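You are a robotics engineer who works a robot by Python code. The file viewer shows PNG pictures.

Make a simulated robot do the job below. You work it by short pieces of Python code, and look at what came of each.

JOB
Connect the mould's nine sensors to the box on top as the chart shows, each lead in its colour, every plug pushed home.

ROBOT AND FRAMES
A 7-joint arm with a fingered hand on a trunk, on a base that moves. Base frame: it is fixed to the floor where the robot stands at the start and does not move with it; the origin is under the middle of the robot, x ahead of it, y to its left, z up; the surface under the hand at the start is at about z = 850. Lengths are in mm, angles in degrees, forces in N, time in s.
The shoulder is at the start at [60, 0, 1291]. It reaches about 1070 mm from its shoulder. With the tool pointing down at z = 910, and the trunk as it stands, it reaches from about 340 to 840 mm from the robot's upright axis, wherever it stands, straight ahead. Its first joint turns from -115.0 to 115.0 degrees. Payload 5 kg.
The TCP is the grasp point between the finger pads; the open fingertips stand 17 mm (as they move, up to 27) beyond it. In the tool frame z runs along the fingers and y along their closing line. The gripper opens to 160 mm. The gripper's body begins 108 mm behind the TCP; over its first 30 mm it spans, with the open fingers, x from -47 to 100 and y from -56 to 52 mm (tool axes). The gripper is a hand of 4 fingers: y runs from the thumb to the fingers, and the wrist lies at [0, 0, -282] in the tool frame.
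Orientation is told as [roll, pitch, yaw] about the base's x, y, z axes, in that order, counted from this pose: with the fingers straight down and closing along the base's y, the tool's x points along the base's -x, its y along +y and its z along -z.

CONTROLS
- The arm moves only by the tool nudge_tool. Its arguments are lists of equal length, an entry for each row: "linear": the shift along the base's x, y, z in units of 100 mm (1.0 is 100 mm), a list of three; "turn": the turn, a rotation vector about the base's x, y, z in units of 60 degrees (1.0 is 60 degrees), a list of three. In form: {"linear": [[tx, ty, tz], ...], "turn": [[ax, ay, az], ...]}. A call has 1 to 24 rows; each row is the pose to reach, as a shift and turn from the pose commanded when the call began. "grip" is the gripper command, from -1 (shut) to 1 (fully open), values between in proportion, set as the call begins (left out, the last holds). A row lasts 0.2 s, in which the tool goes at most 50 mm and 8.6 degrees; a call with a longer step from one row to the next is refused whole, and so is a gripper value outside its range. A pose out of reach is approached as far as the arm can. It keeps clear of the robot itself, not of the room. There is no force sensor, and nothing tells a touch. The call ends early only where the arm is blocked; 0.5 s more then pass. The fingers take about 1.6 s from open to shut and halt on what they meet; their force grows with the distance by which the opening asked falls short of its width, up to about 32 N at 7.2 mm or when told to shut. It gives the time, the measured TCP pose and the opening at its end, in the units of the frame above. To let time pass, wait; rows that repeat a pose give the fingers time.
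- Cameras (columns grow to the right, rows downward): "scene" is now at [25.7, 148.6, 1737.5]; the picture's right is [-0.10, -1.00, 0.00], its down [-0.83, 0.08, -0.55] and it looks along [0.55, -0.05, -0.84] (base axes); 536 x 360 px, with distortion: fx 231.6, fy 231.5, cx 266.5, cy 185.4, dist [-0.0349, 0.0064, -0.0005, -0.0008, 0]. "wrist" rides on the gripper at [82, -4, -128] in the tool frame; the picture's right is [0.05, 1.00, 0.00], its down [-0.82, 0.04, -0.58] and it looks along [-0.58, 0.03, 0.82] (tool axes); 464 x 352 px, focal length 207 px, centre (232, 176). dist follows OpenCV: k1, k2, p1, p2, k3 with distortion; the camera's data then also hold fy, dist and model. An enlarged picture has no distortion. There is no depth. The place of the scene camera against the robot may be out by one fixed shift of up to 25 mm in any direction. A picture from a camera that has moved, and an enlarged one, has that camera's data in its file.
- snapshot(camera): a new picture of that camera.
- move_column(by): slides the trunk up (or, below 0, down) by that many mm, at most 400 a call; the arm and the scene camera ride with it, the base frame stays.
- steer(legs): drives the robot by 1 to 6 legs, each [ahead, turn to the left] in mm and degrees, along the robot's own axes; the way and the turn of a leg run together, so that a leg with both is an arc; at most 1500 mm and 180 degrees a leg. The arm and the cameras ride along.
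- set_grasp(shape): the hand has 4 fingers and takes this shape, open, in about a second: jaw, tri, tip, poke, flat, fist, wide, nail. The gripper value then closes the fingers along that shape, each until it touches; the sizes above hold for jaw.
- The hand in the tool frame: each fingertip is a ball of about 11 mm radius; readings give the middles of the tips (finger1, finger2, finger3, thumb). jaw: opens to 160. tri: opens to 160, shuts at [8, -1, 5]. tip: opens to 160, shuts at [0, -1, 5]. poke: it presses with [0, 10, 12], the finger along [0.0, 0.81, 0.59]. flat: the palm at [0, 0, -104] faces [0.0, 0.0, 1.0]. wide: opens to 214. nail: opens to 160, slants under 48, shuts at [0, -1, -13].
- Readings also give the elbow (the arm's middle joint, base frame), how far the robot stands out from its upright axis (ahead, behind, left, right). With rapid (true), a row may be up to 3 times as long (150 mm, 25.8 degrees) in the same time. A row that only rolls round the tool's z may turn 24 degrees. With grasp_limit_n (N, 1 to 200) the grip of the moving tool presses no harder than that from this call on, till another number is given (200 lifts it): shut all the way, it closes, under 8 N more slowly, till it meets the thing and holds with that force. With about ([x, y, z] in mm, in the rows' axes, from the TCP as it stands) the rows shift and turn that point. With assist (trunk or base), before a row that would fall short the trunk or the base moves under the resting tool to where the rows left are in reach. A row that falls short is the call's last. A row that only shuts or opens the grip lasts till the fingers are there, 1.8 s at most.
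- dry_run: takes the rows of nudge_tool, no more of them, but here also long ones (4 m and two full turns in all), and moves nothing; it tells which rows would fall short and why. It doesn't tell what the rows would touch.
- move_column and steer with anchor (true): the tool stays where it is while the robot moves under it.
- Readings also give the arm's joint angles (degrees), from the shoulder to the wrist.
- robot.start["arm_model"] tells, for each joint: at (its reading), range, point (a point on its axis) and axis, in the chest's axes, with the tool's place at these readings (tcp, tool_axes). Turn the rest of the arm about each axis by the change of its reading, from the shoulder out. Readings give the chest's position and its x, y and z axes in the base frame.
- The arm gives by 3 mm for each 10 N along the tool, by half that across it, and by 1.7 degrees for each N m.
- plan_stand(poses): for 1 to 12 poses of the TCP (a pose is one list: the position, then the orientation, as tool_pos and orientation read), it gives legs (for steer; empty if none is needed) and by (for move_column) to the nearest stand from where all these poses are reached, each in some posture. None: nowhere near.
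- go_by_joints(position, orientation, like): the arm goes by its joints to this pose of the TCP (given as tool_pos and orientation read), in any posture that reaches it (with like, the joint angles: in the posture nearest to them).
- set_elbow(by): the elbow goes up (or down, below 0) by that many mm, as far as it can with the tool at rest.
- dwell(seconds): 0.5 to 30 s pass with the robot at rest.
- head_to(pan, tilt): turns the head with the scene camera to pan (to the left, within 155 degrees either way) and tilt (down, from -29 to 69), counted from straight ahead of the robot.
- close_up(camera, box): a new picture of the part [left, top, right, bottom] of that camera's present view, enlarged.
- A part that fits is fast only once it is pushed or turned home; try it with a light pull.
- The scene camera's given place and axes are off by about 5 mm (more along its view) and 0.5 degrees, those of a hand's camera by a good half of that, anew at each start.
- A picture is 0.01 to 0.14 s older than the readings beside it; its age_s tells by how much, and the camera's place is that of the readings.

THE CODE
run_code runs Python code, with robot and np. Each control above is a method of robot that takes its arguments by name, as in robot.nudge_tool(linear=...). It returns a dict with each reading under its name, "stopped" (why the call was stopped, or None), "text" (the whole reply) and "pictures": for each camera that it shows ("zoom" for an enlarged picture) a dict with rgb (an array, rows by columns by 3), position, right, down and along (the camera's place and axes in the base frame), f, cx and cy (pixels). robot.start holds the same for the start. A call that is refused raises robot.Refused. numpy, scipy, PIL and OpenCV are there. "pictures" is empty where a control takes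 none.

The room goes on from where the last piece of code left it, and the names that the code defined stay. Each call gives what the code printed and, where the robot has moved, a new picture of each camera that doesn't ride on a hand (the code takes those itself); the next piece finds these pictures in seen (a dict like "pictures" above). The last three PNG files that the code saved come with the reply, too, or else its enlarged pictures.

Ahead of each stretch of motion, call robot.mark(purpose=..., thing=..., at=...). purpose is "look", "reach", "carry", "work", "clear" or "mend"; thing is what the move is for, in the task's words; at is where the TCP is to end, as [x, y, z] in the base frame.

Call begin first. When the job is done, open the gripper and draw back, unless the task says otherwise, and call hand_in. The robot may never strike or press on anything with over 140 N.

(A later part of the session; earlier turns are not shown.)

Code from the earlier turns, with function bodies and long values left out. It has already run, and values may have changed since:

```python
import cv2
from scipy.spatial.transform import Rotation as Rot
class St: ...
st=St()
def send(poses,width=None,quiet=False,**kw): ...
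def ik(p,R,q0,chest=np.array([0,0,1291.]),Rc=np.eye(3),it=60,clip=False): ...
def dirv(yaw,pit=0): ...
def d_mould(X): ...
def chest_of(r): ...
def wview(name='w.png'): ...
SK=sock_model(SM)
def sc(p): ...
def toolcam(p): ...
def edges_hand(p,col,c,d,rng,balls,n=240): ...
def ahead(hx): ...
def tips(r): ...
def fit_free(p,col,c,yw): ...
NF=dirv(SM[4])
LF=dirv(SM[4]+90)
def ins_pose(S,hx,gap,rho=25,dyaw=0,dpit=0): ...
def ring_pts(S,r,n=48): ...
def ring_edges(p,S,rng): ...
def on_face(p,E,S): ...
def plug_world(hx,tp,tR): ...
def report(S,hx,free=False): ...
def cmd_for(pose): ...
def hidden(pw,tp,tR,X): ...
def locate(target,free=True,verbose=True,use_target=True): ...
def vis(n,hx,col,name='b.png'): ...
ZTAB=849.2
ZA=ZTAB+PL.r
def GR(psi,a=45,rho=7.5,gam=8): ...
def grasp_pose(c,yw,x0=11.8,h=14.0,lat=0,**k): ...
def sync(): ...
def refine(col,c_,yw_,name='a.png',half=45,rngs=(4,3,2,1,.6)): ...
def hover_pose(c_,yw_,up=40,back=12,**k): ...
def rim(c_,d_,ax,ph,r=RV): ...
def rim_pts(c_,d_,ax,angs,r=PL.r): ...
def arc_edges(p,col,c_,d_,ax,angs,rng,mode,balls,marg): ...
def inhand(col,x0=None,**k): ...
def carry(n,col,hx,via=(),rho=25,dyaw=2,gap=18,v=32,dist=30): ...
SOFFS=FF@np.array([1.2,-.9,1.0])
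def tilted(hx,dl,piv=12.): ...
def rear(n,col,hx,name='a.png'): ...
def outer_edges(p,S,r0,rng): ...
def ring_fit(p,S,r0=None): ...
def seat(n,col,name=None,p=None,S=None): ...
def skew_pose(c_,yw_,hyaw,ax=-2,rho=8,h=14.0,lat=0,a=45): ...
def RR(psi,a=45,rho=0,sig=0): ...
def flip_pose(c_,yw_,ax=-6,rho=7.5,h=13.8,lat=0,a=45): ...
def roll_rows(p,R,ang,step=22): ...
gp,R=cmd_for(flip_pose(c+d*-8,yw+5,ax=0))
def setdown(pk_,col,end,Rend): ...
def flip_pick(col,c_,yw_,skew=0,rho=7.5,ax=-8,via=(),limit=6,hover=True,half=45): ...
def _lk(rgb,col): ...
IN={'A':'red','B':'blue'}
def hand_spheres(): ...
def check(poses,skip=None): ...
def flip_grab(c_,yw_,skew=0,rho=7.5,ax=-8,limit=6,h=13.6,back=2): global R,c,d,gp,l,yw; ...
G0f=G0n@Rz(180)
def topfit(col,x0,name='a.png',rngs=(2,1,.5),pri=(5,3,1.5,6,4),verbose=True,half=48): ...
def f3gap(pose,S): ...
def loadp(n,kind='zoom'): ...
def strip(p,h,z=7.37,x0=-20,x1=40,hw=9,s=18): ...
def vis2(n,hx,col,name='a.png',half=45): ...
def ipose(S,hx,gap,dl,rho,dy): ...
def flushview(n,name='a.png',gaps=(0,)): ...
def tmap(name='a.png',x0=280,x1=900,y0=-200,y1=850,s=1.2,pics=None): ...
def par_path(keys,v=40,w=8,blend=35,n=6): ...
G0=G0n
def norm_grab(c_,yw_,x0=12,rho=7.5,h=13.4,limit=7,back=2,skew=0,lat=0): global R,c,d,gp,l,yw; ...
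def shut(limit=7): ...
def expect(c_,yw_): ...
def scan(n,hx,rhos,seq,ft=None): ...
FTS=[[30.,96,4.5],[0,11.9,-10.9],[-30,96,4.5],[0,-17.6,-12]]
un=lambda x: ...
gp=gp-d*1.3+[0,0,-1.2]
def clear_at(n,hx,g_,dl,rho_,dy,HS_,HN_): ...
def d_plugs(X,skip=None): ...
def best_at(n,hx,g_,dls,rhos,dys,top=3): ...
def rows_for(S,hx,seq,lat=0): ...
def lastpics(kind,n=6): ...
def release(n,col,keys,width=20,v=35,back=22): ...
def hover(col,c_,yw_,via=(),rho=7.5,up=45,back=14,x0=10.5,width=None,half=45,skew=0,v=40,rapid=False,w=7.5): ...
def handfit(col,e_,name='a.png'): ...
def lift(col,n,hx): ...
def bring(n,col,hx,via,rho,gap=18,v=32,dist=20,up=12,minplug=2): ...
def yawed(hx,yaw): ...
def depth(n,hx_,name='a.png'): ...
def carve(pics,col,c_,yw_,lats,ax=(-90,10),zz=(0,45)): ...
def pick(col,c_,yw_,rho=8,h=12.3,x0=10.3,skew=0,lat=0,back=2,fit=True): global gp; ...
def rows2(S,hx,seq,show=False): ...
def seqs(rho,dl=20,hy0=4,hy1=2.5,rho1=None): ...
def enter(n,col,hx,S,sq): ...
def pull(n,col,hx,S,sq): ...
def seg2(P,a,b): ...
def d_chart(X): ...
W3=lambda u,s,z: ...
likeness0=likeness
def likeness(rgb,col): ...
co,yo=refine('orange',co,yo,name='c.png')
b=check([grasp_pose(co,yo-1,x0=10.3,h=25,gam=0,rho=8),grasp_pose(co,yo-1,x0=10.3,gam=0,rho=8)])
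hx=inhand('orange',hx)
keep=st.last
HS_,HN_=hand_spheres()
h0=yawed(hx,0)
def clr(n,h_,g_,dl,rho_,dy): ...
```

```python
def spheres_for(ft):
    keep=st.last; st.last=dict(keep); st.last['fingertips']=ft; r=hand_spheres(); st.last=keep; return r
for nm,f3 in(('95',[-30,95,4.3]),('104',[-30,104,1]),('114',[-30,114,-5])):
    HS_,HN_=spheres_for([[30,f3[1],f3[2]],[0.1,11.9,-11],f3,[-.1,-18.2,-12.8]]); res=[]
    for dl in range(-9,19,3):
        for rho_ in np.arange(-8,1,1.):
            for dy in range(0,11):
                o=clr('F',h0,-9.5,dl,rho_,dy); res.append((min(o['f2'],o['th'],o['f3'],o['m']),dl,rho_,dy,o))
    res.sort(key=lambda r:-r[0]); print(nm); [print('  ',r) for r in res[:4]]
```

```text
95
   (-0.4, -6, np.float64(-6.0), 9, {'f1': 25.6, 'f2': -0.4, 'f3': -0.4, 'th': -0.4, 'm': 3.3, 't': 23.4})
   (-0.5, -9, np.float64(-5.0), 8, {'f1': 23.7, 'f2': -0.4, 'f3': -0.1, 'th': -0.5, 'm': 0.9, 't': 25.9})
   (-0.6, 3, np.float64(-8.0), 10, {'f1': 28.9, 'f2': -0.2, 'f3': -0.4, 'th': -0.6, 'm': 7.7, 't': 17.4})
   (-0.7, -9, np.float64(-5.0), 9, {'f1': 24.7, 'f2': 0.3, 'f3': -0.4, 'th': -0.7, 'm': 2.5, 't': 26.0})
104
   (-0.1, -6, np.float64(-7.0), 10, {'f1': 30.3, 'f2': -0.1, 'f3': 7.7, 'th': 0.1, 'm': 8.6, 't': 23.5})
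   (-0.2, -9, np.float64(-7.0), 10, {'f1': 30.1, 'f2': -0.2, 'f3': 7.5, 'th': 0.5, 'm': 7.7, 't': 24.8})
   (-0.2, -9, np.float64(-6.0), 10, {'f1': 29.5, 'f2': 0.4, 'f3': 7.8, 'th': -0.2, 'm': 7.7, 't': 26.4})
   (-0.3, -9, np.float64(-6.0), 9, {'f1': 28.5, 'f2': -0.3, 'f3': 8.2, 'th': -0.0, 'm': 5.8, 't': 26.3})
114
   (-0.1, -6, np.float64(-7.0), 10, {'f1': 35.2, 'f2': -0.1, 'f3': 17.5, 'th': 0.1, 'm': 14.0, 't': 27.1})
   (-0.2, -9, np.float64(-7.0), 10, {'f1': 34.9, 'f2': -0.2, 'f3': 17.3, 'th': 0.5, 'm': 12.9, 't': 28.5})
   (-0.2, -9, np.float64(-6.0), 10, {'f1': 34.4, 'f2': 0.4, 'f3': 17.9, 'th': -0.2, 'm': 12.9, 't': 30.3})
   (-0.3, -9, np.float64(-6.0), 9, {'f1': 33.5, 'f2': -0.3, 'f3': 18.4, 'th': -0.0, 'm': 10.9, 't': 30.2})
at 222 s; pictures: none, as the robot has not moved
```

```python
for nm,f3 in(('95',[-30,95,4.3]),('104',[-30,104,1]),('114',[-30,114,-5])):
    HS_,HN_=spheres_for([[30,f3[1],f3[2]],[0.1,11.9,-11],f3,[-.1,-18.2,-12.8]]); res=[]
    for dl in range(-12,19,3):
        for rho_ in np.arange(-6,3,1.):
            for hy in range(0,-9,-1):
                o=clr('F',yawed(hx,hy),-9.5,dl,rho_,2); res.append((min(o['f2'],o['th'],o['f3'],o['m']),dl,float(rho_),hy,o))
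    res.sort(key=lambda r:-r[0]); print(nm); [print('  ',r) for r in res[:4]]
```

```text
95
   (-0.1, -12, -6.0, -8, {'f1': 26.1, 'f2': -0.1, 'f3': 3.2, 'th': -0.1, 'm': 3.6, 't': 28.2})
   (-0.3, -12, -5.0, -6, {'f1': 23.6, 'f2': -0.3, 'f3': 3.1, 'th': -0.2, 'm': 0.2, 't': 29.0})
   (-0.4, -9, -6.0, -8, {'f1': 26.6, 'f2': -0.4, 'f3': 3.4, 'th': -0.3, 'm': 4.4, 't': 26.3})
   (-0.5, -12, -6.0, -7, {'f1': 25.3, 'f2': -0.5, 'f3': 3.0, 'th': 0.1, 'm': 1.9, 't': 27.8})
104
   (-0.1, -12, -6.0, -8, {'f1': 30.0, 'f2': -0.1, 'f3': 12.2, 'th': -0.1, 'm': 6.9, 't': 30.4})
   (-0.3, -12, -5.0, -6, {'f1': 27.6, 'f2': -0.3, 'f3': 12.2, 'th': -0.2, 'm': 3.2, 't': 31.2})
   (-0.4, -9, -6.0, -8, {'f1': 30.5, 'f2': -0.4, 'f3': 12.4, 'th': -0.3, 'm': 7.9, 't': 28.3})
   (-0.5, -12, -6.0, -7, {'f1': 29.0, 'f2': -0.5, 'f3': 12.0, 'th': 0.1, 'm': 5.0, 't': 29.9})
114
   (-0.1, -12, -6.0, -8, {'f1': 35.7, 'f2': -0.1, 'f3': 22.5, 'th': -0.1, 'm': 11.8, 't': 34.7})
   (-0.3, -12, -5.0, -6, {'f1': 33.4, 'f2': -0.3, 'f3': 22.8, 'th': -0.2, 'm': 7.7, 't': 35.6})
   (-0.3, -12, -3.0, -2, {'f1': 29.2, 'f2': -0.3, 'f3': 22.8, 'th': -0.1, 'm': -0.3, 't': 37.6})
   (-0.4, -12, -4.0, -4, {'f1': 31.2, 'f2': -0.4, 'f3': 22.9, 'th': -0.2, 'm': 3.7, 't': 36.6})
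at 222 s; pictures: none, as the robot has not moved
```

```python
hx,S=bring('F','orange',hx,[((700,-20,935),RR(8,45,8,0)),((610,130,975),RR(22,45,4,0)),((585,255,965),RR(18,45,-2,0))],rho=-3,dist=25,up=18,v=38)
```

```text
clearance {'table': (27.3, 'f1', 0), 'mould': (19.0, 'f3', 13), 'chart': (41.2, 'palm', 0), 'plugs': (5.7, 'f3', 13)} rows 14 | every row is in reach
w 2.8 [[29.6, 94.1, 4.5], [0.1, 11.7, -10.9], [-30.1, 95.3, 3.8], [-0.1, -18.4, -13.2]] [-46.6, 55.5, -15.5, 111.2, 34.7, -30.1, -79.6]
in hand [12.07, -2.96, -0.44, 0.88, 0.58] sd [0.39, 0.04, 0.08, 0.21, 0.13] res 0.15 43 15 31
socket F shift [0.43, -0.97, 1.17, -0.01, -0.12, 0.07] sd [0.15, 0.06, 0.04] {'F': (15, [-1.0, 1.2]), 'C': (25, [-1.2, 1.1]), '4': (12, [-1.0, 1.1]), '6': (18, [-0.9, 1.1]), '7': (48, [-0.9, 1.1]), 'H': (18, [-0.7, 1.3])}
tip-socket (in,left,up) [-17.8  -0.2   0.3] yaw 1.6 pitch 0.2 give [-0.7  0.2  0.7] [-0.03, 0.11, -0.02] w 2.8
at 226 s; pictures: scene, a.png, w.png
```

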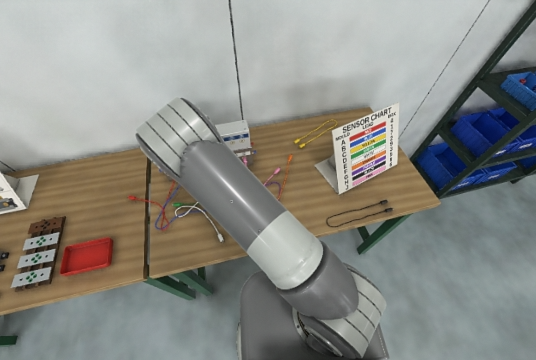

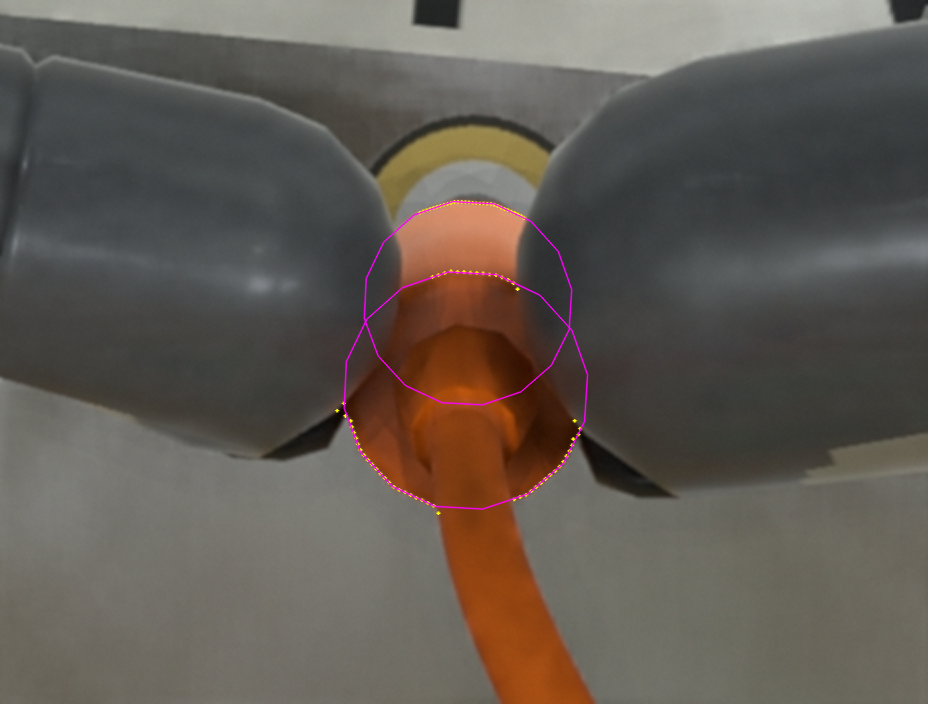

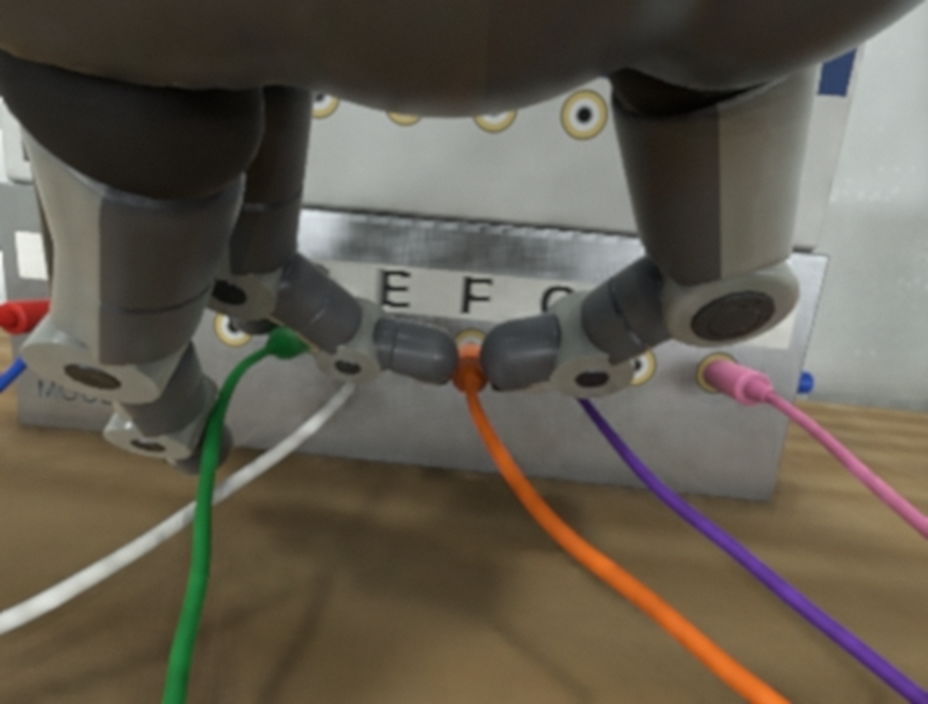

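```python
def rows3(S,hx,seq,n=None):
    """rows: gap, hinge, hand's yaw, roll, dz, plug's yaw in the hand (None: as it is), side shift"""
    sg=-1 if G0 is G0f else 1; out=[]
    if n: HS_,HN_=hand_spheres(); globals().update(HS_=HS_,HN_=HN_)
    for g_,dl,hy,rho_,dz,py,la in seq:
        h=hx if py is None else yawed(hx,sg*py); out.append(cmd_for(ipose(S+[0,0,dz]+LF*sg*la,h,g_,dl,sg*rho_,sg*hy+h[3])))
        if n: print(g_,clr(n,h,max(g_,-9.5),dl,rho_,hy+sg*h[3]))
    return out
s1=[(10,0,4,-3,0,None,0),(3,0,5,-3.5,0,None,0),(0,0,5.5,-3.5,0,None,0),(-2.8,0,6,-4,0,None,0)]
s2=[(-4.3,0,7,-4.3,0,-1.5,0),(-5.5,-1,7.7,-4.7,0,-3.5,.2),(-7,-2,8.3,-5,0,-5.5,.4)]
s3=[(-10,-3,8.5,-5,0,-6,.5),(-13,-3,8.5,-5,0,-6,.5),(-16,-3,8.5,-5,0,-6,.5)]
rows3(S,hx,s1+s2+s3[:1],'F')
robot.mark(purpose='work',thing='push orange plug into socket F',at=list(map(float,SK['F']-NF*25)))
send(rows3(S,hx,s1),quiet=True); h=vis('F',hx,'orange')
```

```text
10 {'f1': 31.7, 'f2': 13.6, 'f3': 4.4, 'th': 10.4, 'm': 16.5, 't': 26.0}
3 {'f1': 27.9, 'f2': 7.8, 'f3': 3.8, 'th': 4.9, 'm': 11.2, 't': 25.3}
0 {'f1': 26.3, 'f2': 5.6, 'f3': 3.7, 'th': 3.0, 'm': 9.1, 't': 25.3}
-2.8 {'f1': 25.3, 'f2': 3.4, 'f3': 3.2, 'th': 2.1, 'm': 7.1, 't': 24.6}
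-4.3 {'f1': 25.8, 'f2': 2.6, 'f3': 3.7, 'th': 1.9, 'm': 7.4, 't': 24.2}
-5.5 {'f1': 26.2, 'f2': 1.8, 'f3': 4.0, 'th': 2.1, 'm': 7.2, 't': 24.0}
-7 {'f1': 26.2, 'f2': 0.7, 'f3': 4.5, 'th': 1.2, 'm': 6.5, 't': 24.1}
-10 {'f1': 24.7, 'f2': -0.8, 'f3': 4.6, 'th': -0.2, 'm': 4.0, 't': 24.6}
in hand [12.43, -2.67, -0.67, 0.95, 0.92] sd [0.43, 0.06, 0.09, 0.29, 0.15] res 0.11 42 11 23
   tip-socket [ 2.   0.  -0.1] yaw 6.8 pitch -0.1 give by sight [-2.3  0.5 -0.4] by reading [-1.  -0.3  0.9] w 1.8
at 227 s; pictures: scene, b.png
```

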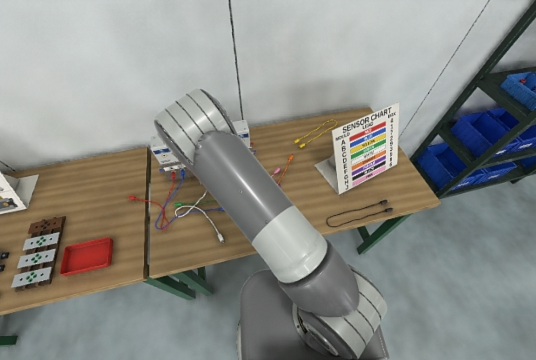

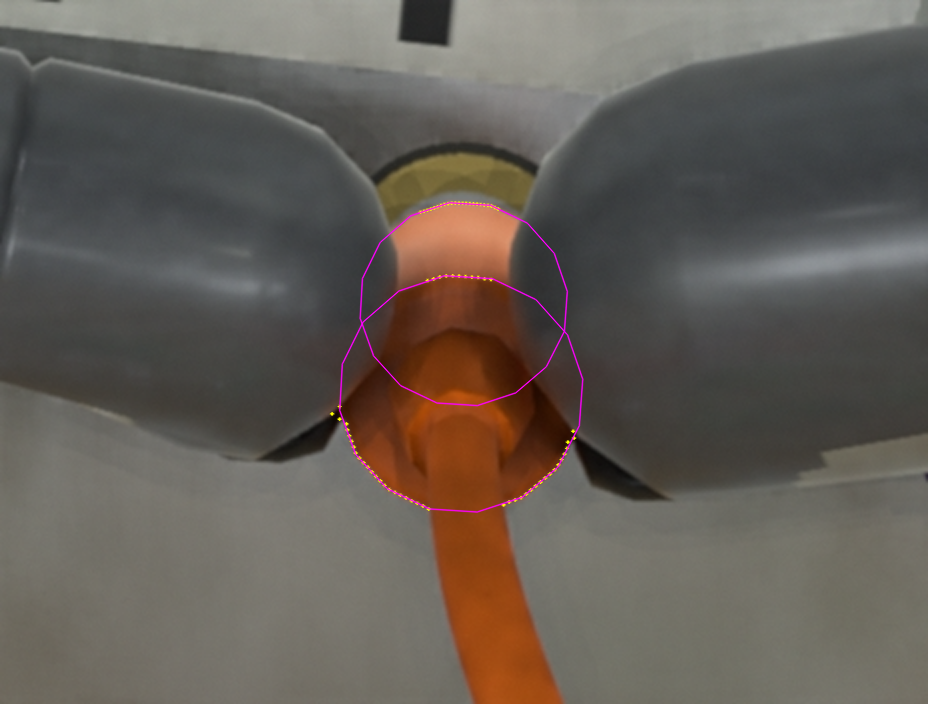

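```python
hx=h.copy()
s2=[(-4.3,0,6.7,-4.3,0,-1.5,0),(-5.5,-1,7.2,-4.5,0,-3.5,.2),(-7.5,-2,7.6,-4.6,0,-5.2,.4)]
send(rows3(S,hx,s2),quiet=True); h2=vis('F',tilted(yawed(hx,-4),-2,hx[0]-.8),'orange')
```

```text
in hand [12.34, -3.13, -0.59, -0.69, 2.05] sd [0.43, 0.06, 0.09, 0.27, 0.16] res 0.15 43 11 25
   tip-socket [ 4.  -0.1  0. ] yaw 6.5 pitch -1.2 give by sight [-4.3 -1.9  0.3] by reading [-3.5 -2.5  1.7] w 0.8
at 228 s; pictures: scene, b.png
```

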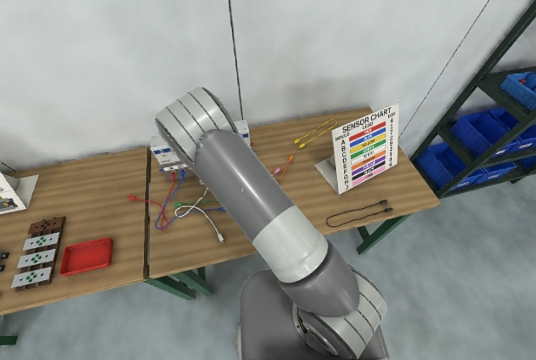

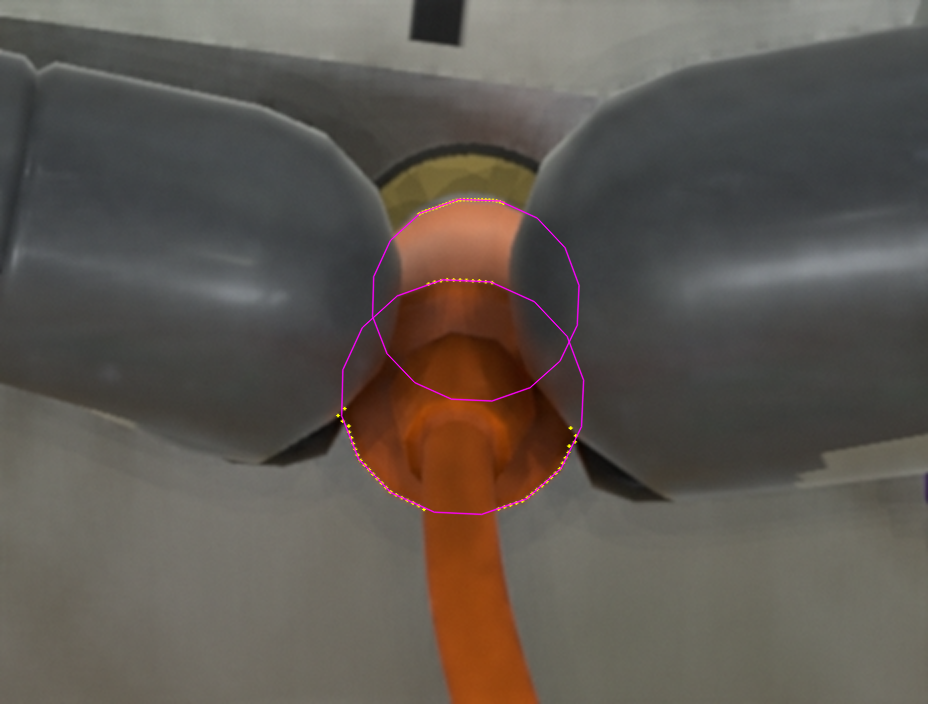

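```python
send(rows3(S,hx,[(-7.5,-1,6.3,-4.3,0,-3.5,.2)]),width=0,grasp_limit_n=22,quiet=True); print(st.last['fingertips'])
h2=vis('F',h2,'orange'); print(f3gap((st.tp,st.tR),S))
```

```text
[[29.6, 94.1, 4.5], [-0.2, 11.8, -10.2], [-29.8, 94.5, 5.7], [0.1, -17.1, -12.9]]
in hand [12.46, -3.07, -0.79, -0.55, 1.3] sd [0.43, 0.06, 0.09, 0.29, 0.16] res 0.15 43 11 25
   tip-socket [4.4 0.1 0. ] yaw 5.5 pitch -1.1 give by sight [-4.1 -0.6  0.3] by reading [-3.5 -0.8  1.2] w 0.9
(np.float64(5.2), np.float64(98.0))
at 229 s; pictures: scene, b.png
```

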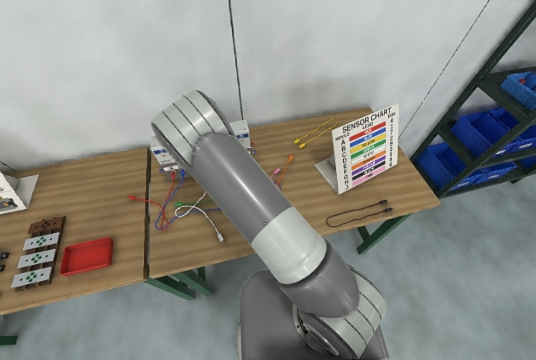

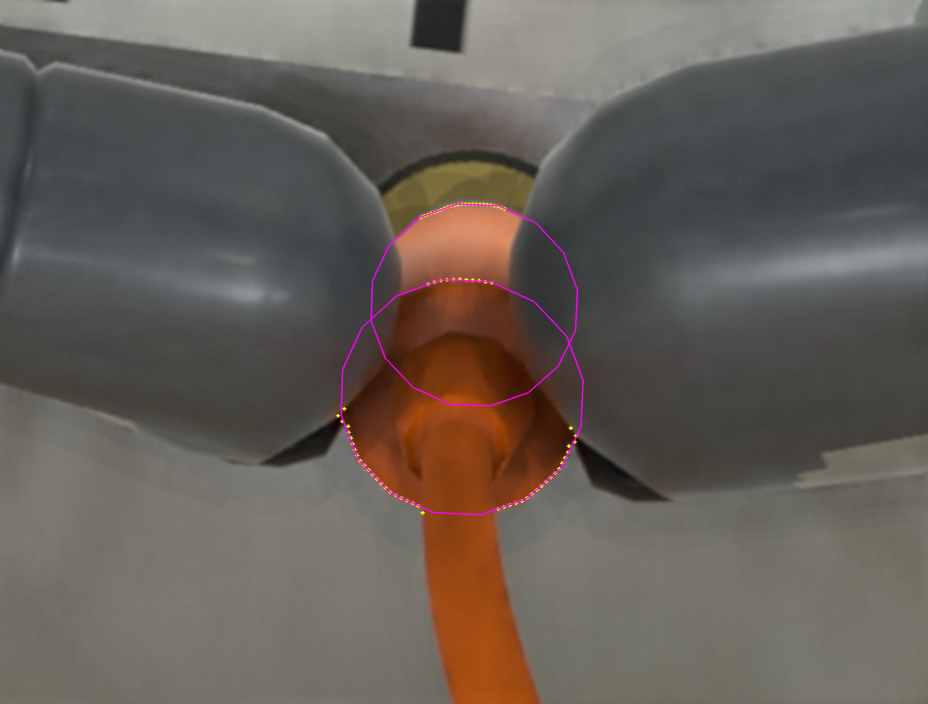

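```python
s3=[(-9,1,6.2,-4.3,0,-3.2,.2),(-12,3,6,-4.3,0,-3,.2),(-15,3,6,-4.3,0,-3,.2),(-17.5,3,6,-4.3,0,-3,.2)]
send(rows3(S,hx,s3,'F'),width=0,grasp_limit_n=200,quiet=True); print(st.last['fingertips'])
h2=vis('F',h2,'orange'); print(f3gap((st.tp,st.tR),S)); wview()
```

```text
-9 {'f1': 22.7, 'f2': -1.7, 'f3': 3.3, 'th': 0.8, 'm': 0.8, 't': 24.1}
-12 {'f1': 22.4, 'f2': -2.2, 'f3': 3.6, 'th': 0.6, 'm': 0.6, 't': 23.3}
-15 {'f1': 22.4, 'f2': -2.2, 'f3': 3.6, 'th': 0.6, 'm': 0.6, 't': 23.3}
-17.5 {'f1': 22.4, 'f2': -2.2, 'f3': 3.6, 'th': 0.6, 'm': 0.6, 't': 23.3}
[[29.6, 94.1, 4.5], [-0.2, 11.8, -10.2], [-29.8, 94.5, 5.7], [0.1, -17.1, -12.9]]
in hand [12.28, -3.1, -1.38, -0.9, -1.81] sd [0.43, 0.08, 0.1, 0.36, 0.15] res 0.1 43 12 22
   tip-socket [ 9.6  0.4 -0.2] yaw 5.1 pitch -0.8 give by sight [-8.8 -0.  -0.1] by reading [-8.3 -1.   1.2] w 1.1
(np.float64(0.9), np.float64(98.0))
at 230 s; pictures: scene, b.png, w.png
```

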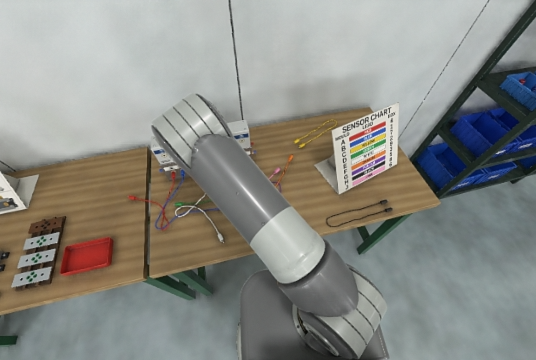

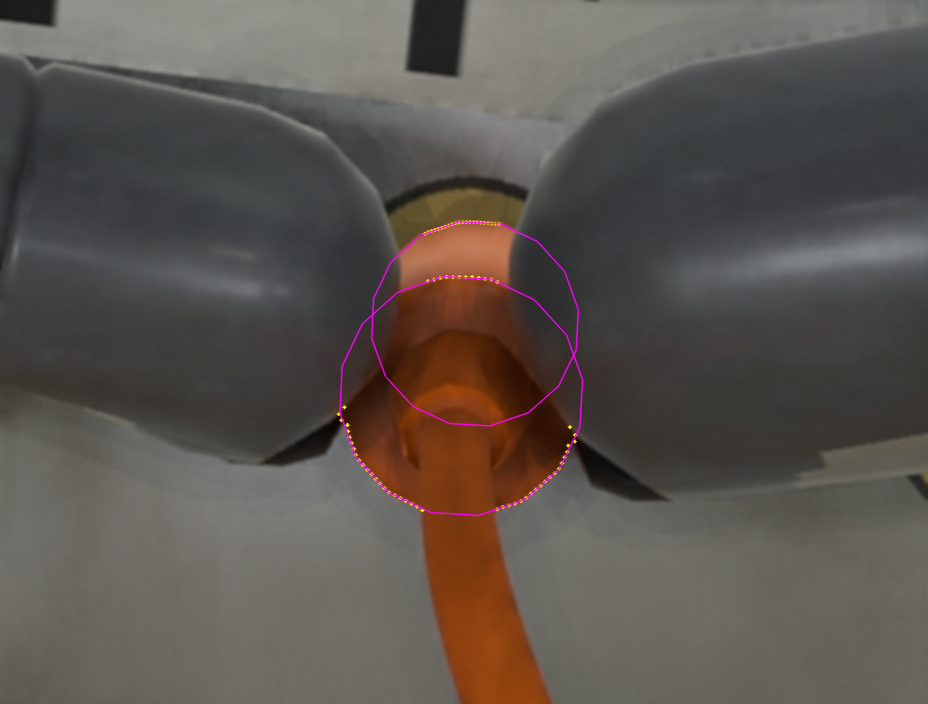

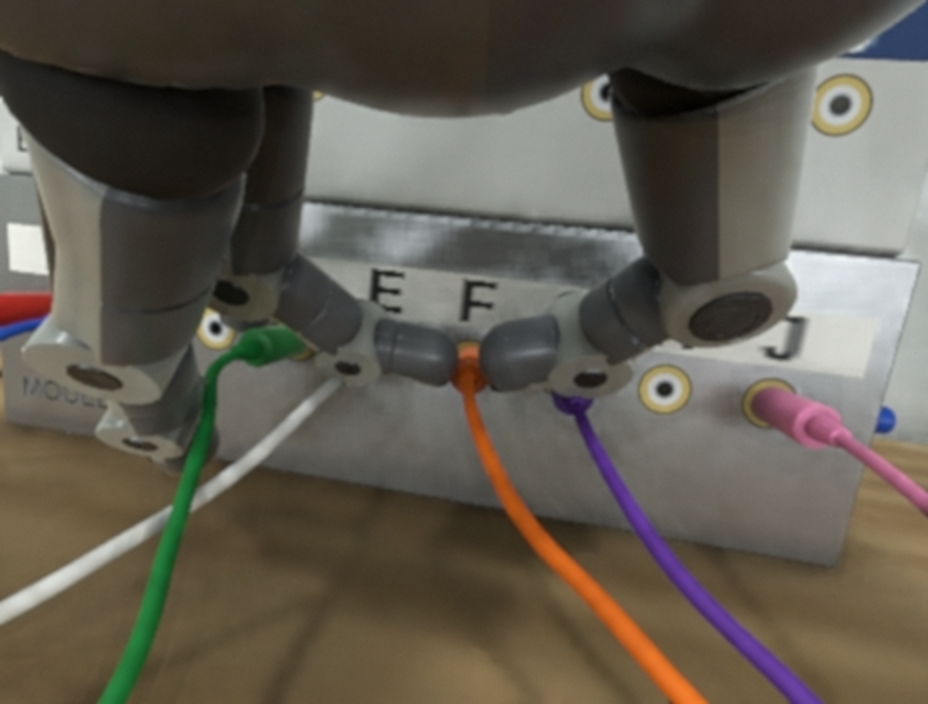

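```python
robot.mark(purpose='work',thing='light pull on orange plug in socket F',at=list(map(float,SK['F']-NF*26)))
send(rows3(S,hx,[(-12.5,3,6,-4.3,0,-2.5,0),(-7.3,3,6,-4.3,0,-2.5,0)]),quiet=True)
h3=vis('F',h2,'orange')
```

```text
in hand [12.29, -3.21, -1.66, -1.25, -2.31] sd [0.45, 0.08, 0.1, 0.35, 0.16] res 0.11 42 11 23
   tip-socket [ 9.3  0.3 -0.1] yaw 4.7 pitch -0.5 give by sight [ 1.   0.6 -0.1] by reading [2.  0.4 1.5] w 0.0
at 231 s; pictures: scene, b.png
```

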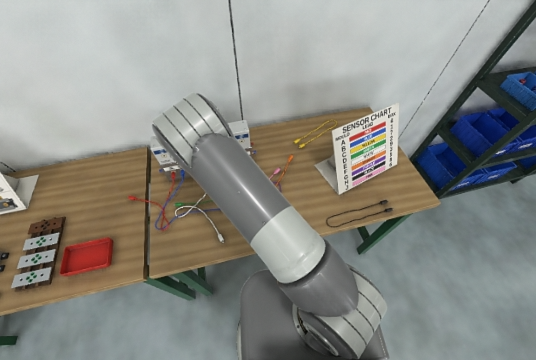

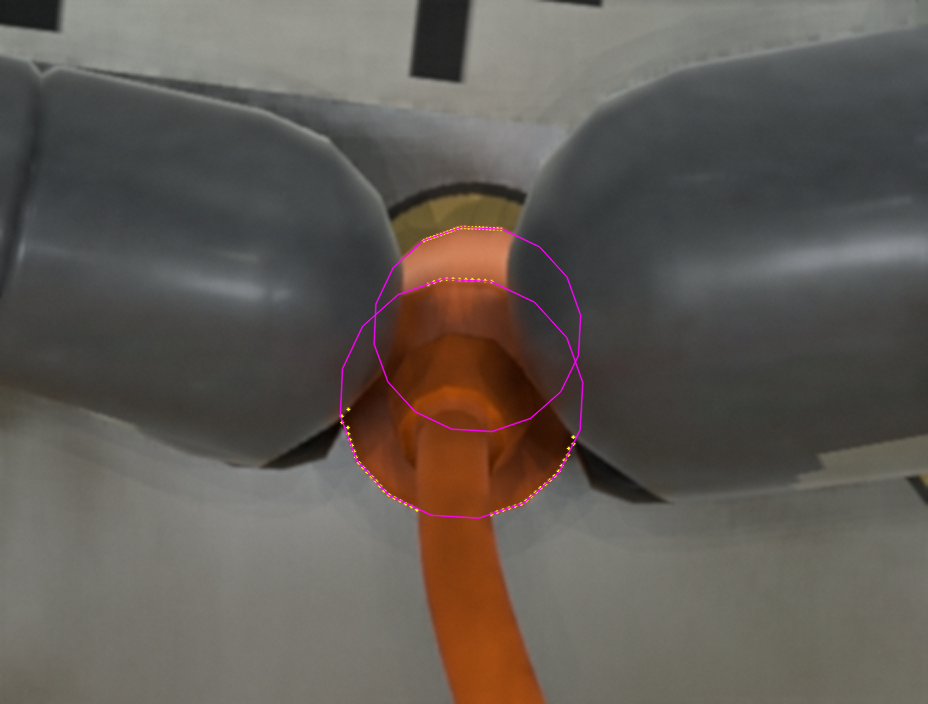

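```python
IN['F']='orange'
release('F','orange',[((615,235,990),RR(14,48,3,0)),((590,130,1005),RR(8,45,0,15))],width=15,back=16)
for n in 'EFG': 
    if n!='E': x=seat(n,IN[n],name='a.png' if n=='F' else None)
p_,S_=flushview('E',name='b.png'); wview()
```

```text
clearance {'table': (36.2, 'f1', 0), 'mould': (23.8, 'f3', 0), 'chart': (246.6, 'th', 8), 'plugs': (2.8, 'f2', 0)} rows 9 | every row is in reach
t 234.2 pos [590.4, 130.9, 1005.4] ori [14.4, -42.9, -12.6] w 16.0 stopped None
  cmd [ 590.  130. 1005.] [ 14.5 -43.1 -12.8] tips [[30.5, 124.8, -15.4], [-0.2, 18.3, -11.7], [-28.9, 124.9, -15.3], [-0.3, -21.8, -13.9]] q [-24.8, 34.6, -8.0, 137.1, 17.3, -41.5, -59.3] elb [291.6, 102.3, 1587.4] chest [0.6, 1.1, 1291.5]
seat F orange gap 0.66 yaw 3.0 pitch 0.1 res 0.27 92 ring ([-0.03, -0.0, 10.01], 48)
seat G purple gap 1.62 yaw 1.3 pitch 2.0 res 0.24 103 ring ([-0.01, -0.02, 10.03], 40)
at 234 s; pictures: scene, a.png, b.png, w.png
```

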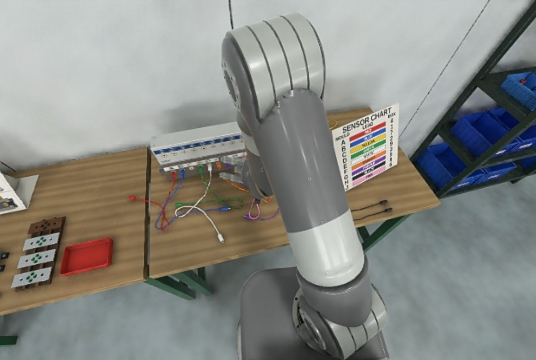

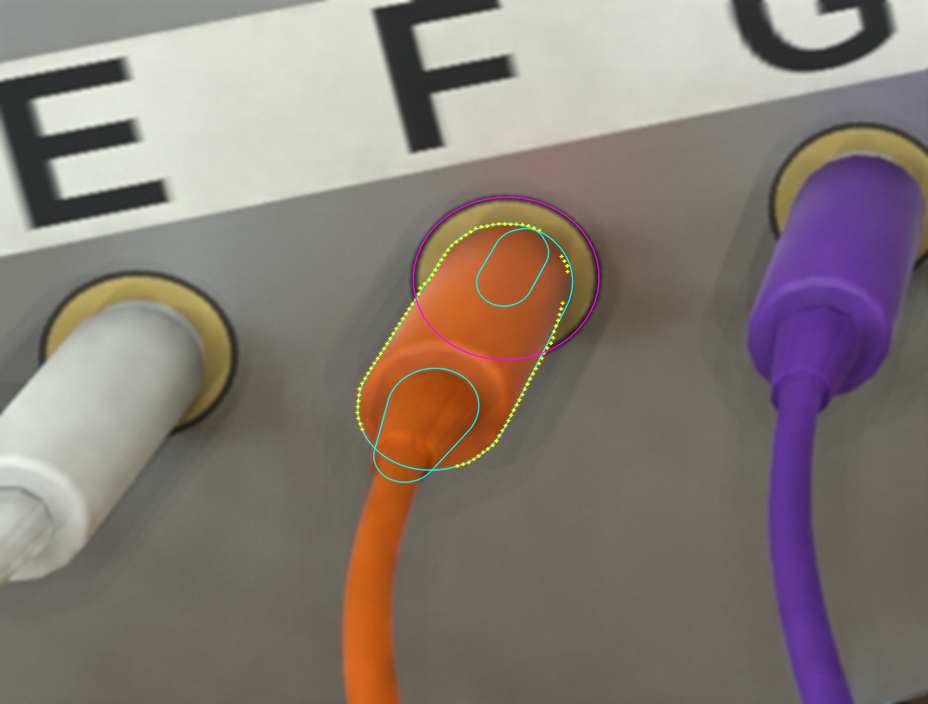

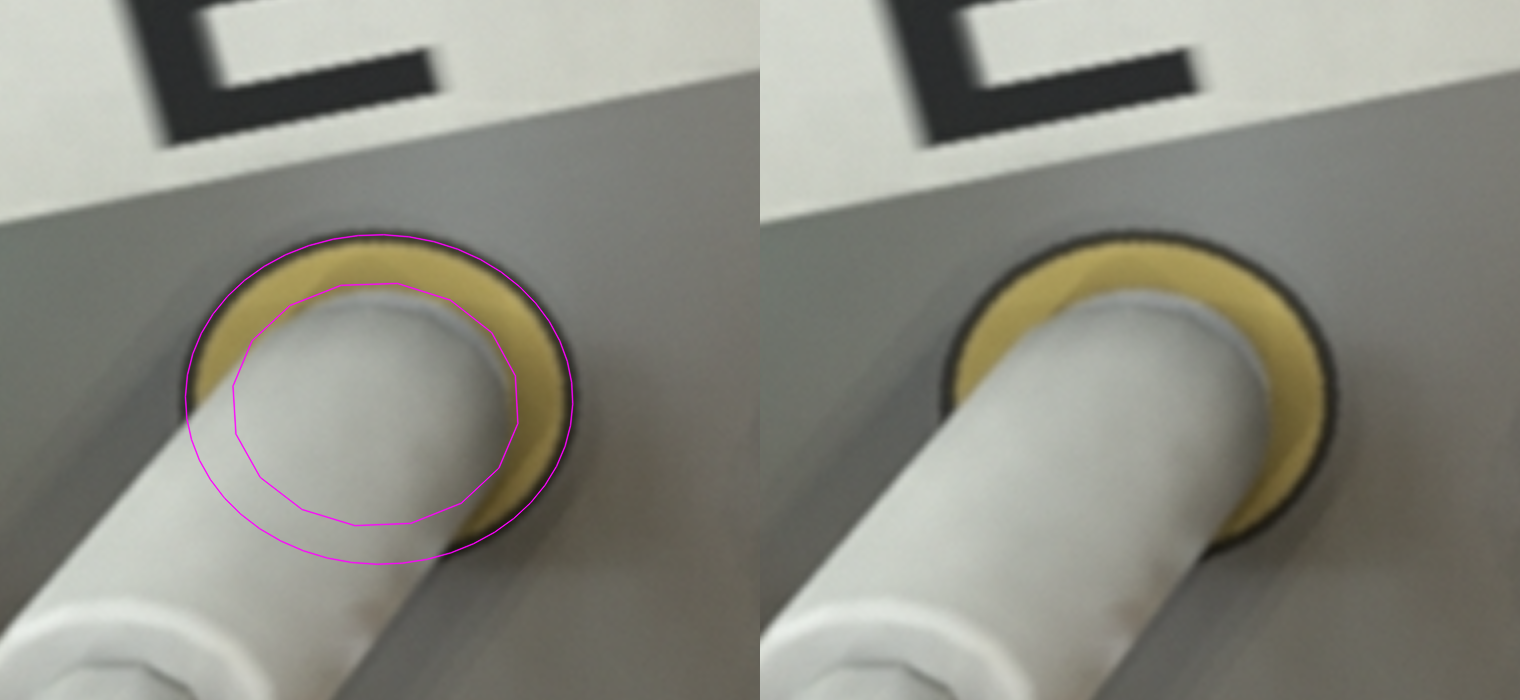

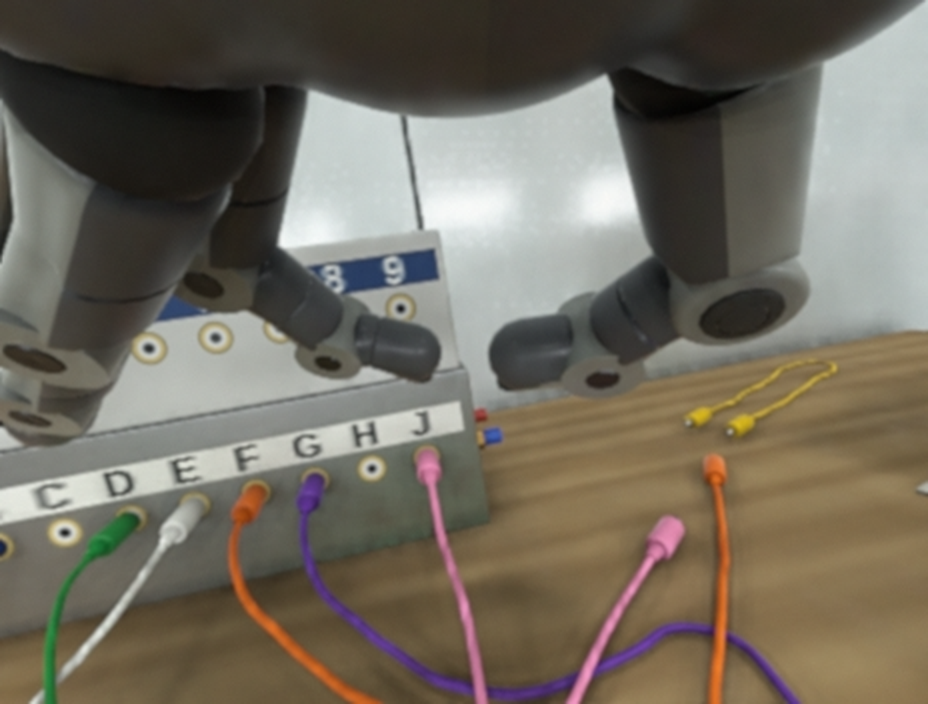

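```python
cb,yb=np.array([469,-428,ZA]),-79
def fhover(c_,yw_,up=50,back=14,rho=7.5,ax=-6.3):
    g=flip_pose(c_+dirv(yw_)*ax,yw_,ax=0,rho=rho); return (g[0]+[0,0,up]-dirv(yw_)*back,g[1]),g
hp_,g=fhover(cb,yb)
def qs(pa):
    q=st.last['joint angles']; ck=chest_of(st.last); out=[]
    for p,R_ in pa: q,e,el=ik(p,R_,q,it=15,clip=True,**ck); out.append(q)
    return np.array(out)
for nm,keys in(('plus',[(st.p,(8,45,0,15)),((520,0,1030),(-15,45,0,80)),((460,-220,1020),(-55,45,-4,150)),(hp_[0]+[-4,25,25],(-75,45,-7.5,176)),(hp_[0],(yb,45,-7.5,180))]),
               ('minus',[(st.p,(8,45,0,15)),((520,0,1040),(-15,45,0,-60)),((450,-220,1040),(-55,45,-4,-140)),(hp_[0]+[-4,25,25],(-75,45,-7.5,-176)),(hp_[0],(yb,45,-7.5,-180))])):
    pa=par_path(keys,w=12); print(nm,len(pa)); b=check(pa+[g]); print(qs(pa)[[0,len(pa)//3,2*len(pa)//3,-1]].round(0))
```

```text
plus 22
clearance {'table': (3.3, 'th', 22), 'mould': (90.7, 'f3', 1), 'chart': (39.3, 'th', 22), 'plugs': (139.6, 'f2', 0)} rows 23 | would fall short: row 6, 7, 8, 9, 10, 11, 12, 13, 14, 15, 16, 17 (row 6: joint 4 at its end (1 is at the shoulder); short by 11.0 mm and 5.0 degrees; another posture of the arm reaches the last pose; with assist the robot looks for a place from which the rows are in reach)
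[[-24.  34.  -7. 138.  20. -43. -55.]
 [ -7.  27.   3. 147.  43. -50.   3.]
 [  9.  29.   3. 147.  64. -51.  55.]
 [ 24.  54.  -4. 116.  79. -45.  81.]]
minus 18
clearance {'table': (3.3, 'th', 18), 'mould': (104.2, 'f3', 0), 'chart': (39.3, 'th', 18), 'plugs': (141.0, 'f2', 0)} rows 19 | would fall short: row 5, 6, 7, 8, 9, 10, 11 (row 5: joint 4 at its end (1 is at the shoulder); short by 24.0 mm and 9.0 degrees; another posture of the arm reaches the last pose; with assist the robot looks for a place from which the rows are in reach)
[[ -27.   34.  -11.  139.   18.  -42.  -64.]
 [ -53.   33.  -46.  147.   21.  -36. -128.]
 [ -41.   57.  -58.  142.   -3.  -21. -162.]
 [ -17.   74.  -50.  116.  -18.   -7. -172.]]
at 234 s; pictures: scene
```

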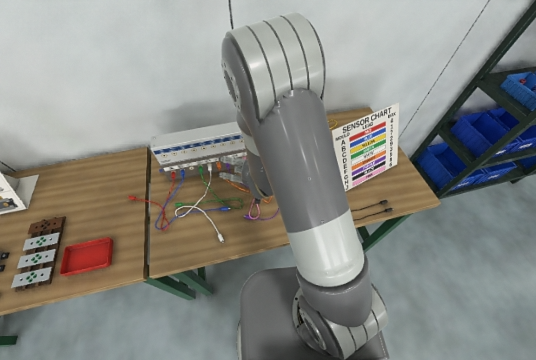

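```python
def by_wrist(w_,ang): return (np.array(w_,float)+RR(*ang)@[0,0,282],ang)
keys=[(st.p,(8,45,0,15)),by_wrist((425,110,1200),(-25,42,0,60)),by_wrist((425,40,1190),(-62,40,-3,125)),by_wrist((420,-110,1160),(-78,43,-7,172)),(hp_[0],(yb,45,-7.5,180))]
print([k[0].round(0) for k in keys])
pa=par_path(keys,w=12); print(len(pa)); b=check(pa+[g]); print(qs(pa)[::3].round(0))
```

```text
[array([ 590.,  130., 1005.]), array([596.,  30., 990.]), array([ 500., -125.,  974.]), array([ 435., -303.,  955.]), array([ 461., -407.,  907.])]
24
clearance {'table': (3.3, 'th', 24), 'mould': (46.5, 'f1', 5), 'chart': (39.3, 'th', 24), 'plugs': (126.4, 'f1', 4)} rows 25 | would fall short: row 17 (row 17: joint 4 at its end (1 is at the shoulder); short by 30.0 mm and 282.0 degrees; another posture of the arm reaches the last pose; with assist the robot looks for a place from which the rows are in reach)
[[-25.  35.  -8. 137.  21. -42. -57.]
 [-24.  36.  -6. 135.  40. -39. -42.]
 [-23.  37.  -7. 132.  60. -37. -28.]
 [-21.  37.  -6. 133.  74. -39.  -8.]
 [-18.  38.  -8. 134.  85. -39.  13.]
 [-13.  39. -11. 134.  91. -38.  37.]
 [ -5.  43. -16. 133.  86. -35.  66.]
 [  5.  51. -19. 124.  79. -33.  82.]]
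at 234 s; pictures: scene
```

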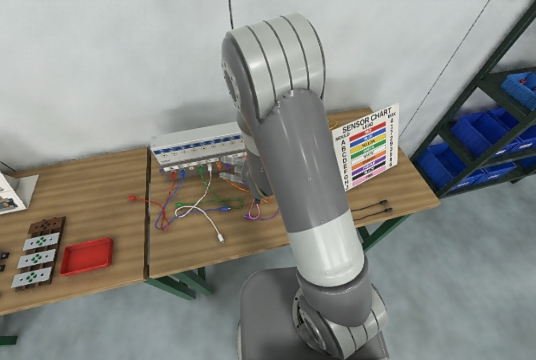

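```python
def rows_of(poses):
    lin=[((np.array(p)-st.p)/100).tolist() for p,R in poses]; tur=[]; prev=np.zeros(3)
    for p,R_ in poses:
        rv=Rot.from_matrix(R_@st.R.T).as_rotvec(degrees=True); a=np.linalg.norm(rv)
        if a>60:
            alt=rv*(1-360/a)
            if np.linalg.norm(alt-prev)<np.linalg.norm(rv-prev): rv=alt
        tur.append((rv/60).tolist()); prev=rv
    return lin,tur
b=check(pa)
if b['ok']:
    robot.mark(purpose='reach',thing='black plug',at=list(map(float,g[0])))
    send(pa,width=22,rapid=True); G0=G0f; wview(); cb,yb=refine('black',cb,yb)
```

```text
clearance {'table': (53.3, 'th', 23), 'mould': (46.5, 'f1', 5), 'chart': (60.2, 'f1', 12), 'plugs': (126.4, 'f1', 4)} rows 24 | every row is in reach
t 239.4 pos [460.6, -407.4, 908.7] ori [10.4, 44.4, 108.2] w 20.6 stopped None
  cmd [ 461.3 -406.6  907.3] [ 10.5  44.5 108.4] tips [[30.5, 124.8, -15.4], [-0.1, 21.9, -11.0], [-28.9, 124.9, -15.3], [0.8, -23.6, -14.2]] q [10.1, 56.2, -19.5, 116.7, 76.7, -31.4, 84.8] elb [395.2, -72.2, 1474.9] chest [-0.2, -0.1, 1289.4]
black at [ 467.5 -428.4  856.6] -80.0 moved [ 0.1 -1.5  0. ] res 0.53 34 | free [  2.1  -0.7 -10.3] -80.0 0.31
at 239 s; pictures: scene, w.png, a.png
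```

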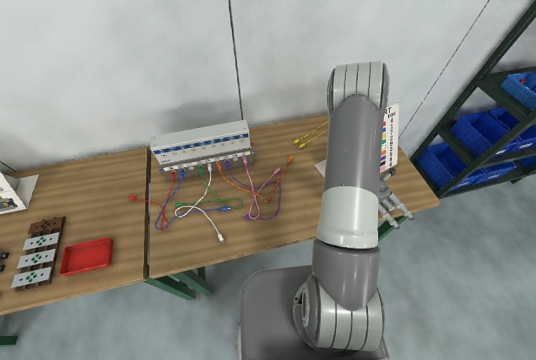

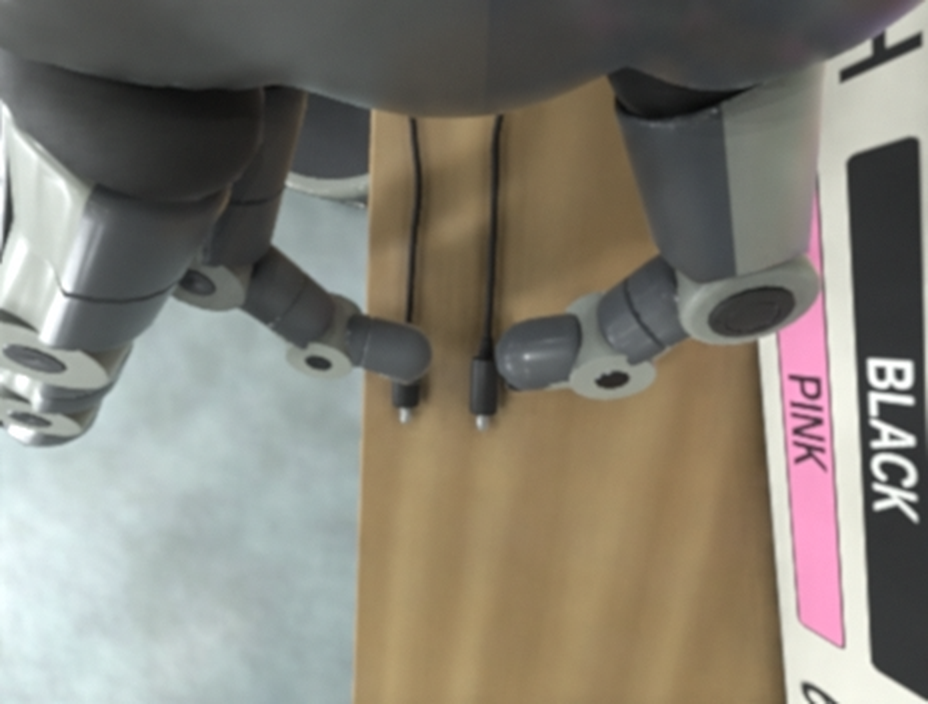

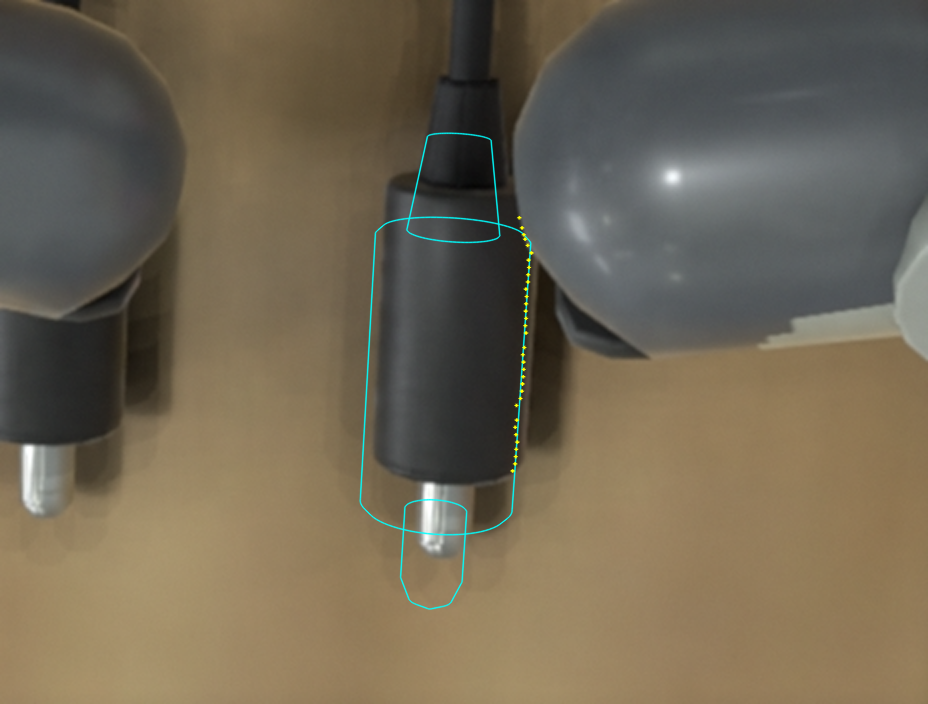

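```python
likeness1=likeness; BTH=100
def likeness(rgb,col):
    if col!='black': return likeness1(rgb,col)
    x=cv2.GaussianBlur(rgb.astype(np.float32),(0,0),.7)+6; sg=lambda t:1/(1+np.exp(-np.clip(t/.035,-30,30)))
    return sg(.28-np.log(x[...,0]/x[...,2]))*sg(np.log(BTH/x.mean(2)))
cb,yb=refine('black',cb-dirv(yb)*4.5+dirv(yb+90)*1.2,yb,rngs=(2,1,.6))
```

```text
black at [ 467.5 -423.2  856.6] -79.6 moved [-0.7 -0.4  0. ] res 0.20 51 | free [  3.6  -1.4 -10.4] -79.5 0.22
at 239 s; pictures: a.png
```

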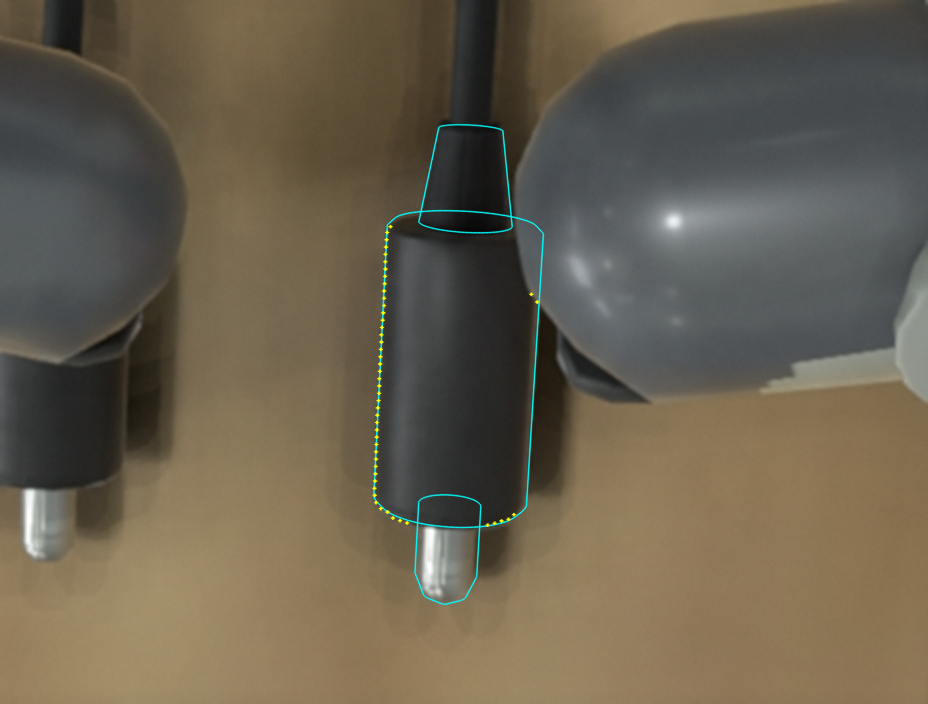

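```python
def fpick(col,c_,yw_,rho=8,h=12.4,ax=-6.5,skew=0,back=2):
    flip_grab(c_,yw_,skew=skew,rho=rho,ax=ax,limit=7,h=h,back=back)
    e_=expect(c_,yw_); print('expected',e_); e_[1]=3.1; e_[3]*=.3
    x=topfit(col,e_,pri=(5,3,.6,6,1)); st.ref=(st.hp,x.copy()); return x
hx=fpick('black',cb,yb,rho=8.5)
```

```text
clearance {'table': (2.1, 'th', 5), 'mould': (368.7, 'arm', 5), 'chart': (35.0, 'th', 5), 'plugs': (402.2, 'arm', 5)} rows 6 | every row is in reach
off [-0.4 -0.6  1.2] rot [-0.02, 0.07, -0.04]
tips [[1.3, -122.1, 59.3], [-17.3, -24.1, 19.5], [-40.7, -128.5, 17.7], [-19.8, 20.5, 14.5]]
off [-0.8 -0.4  1.3] rot [0.07, 0.1, 0.01]
tips [[10.1, -106.1, 45.1], [-17.0, -15.7, 17.2], [-32.2, -112.4, 4.3], [-20.1, 15.6, 15.3]]
w 6.1
expected [ 9.9  3.3  0.7 -0.1  0. ]
top fit [14.52, 2.35, -6.85, -0.03, -0.99, -0.59] sd [0.63, 0.03, 1.68, 0.18, 1.3, 0.49] res 0.26 107
at 243 s; pictures: scene, b.png, a.png
```

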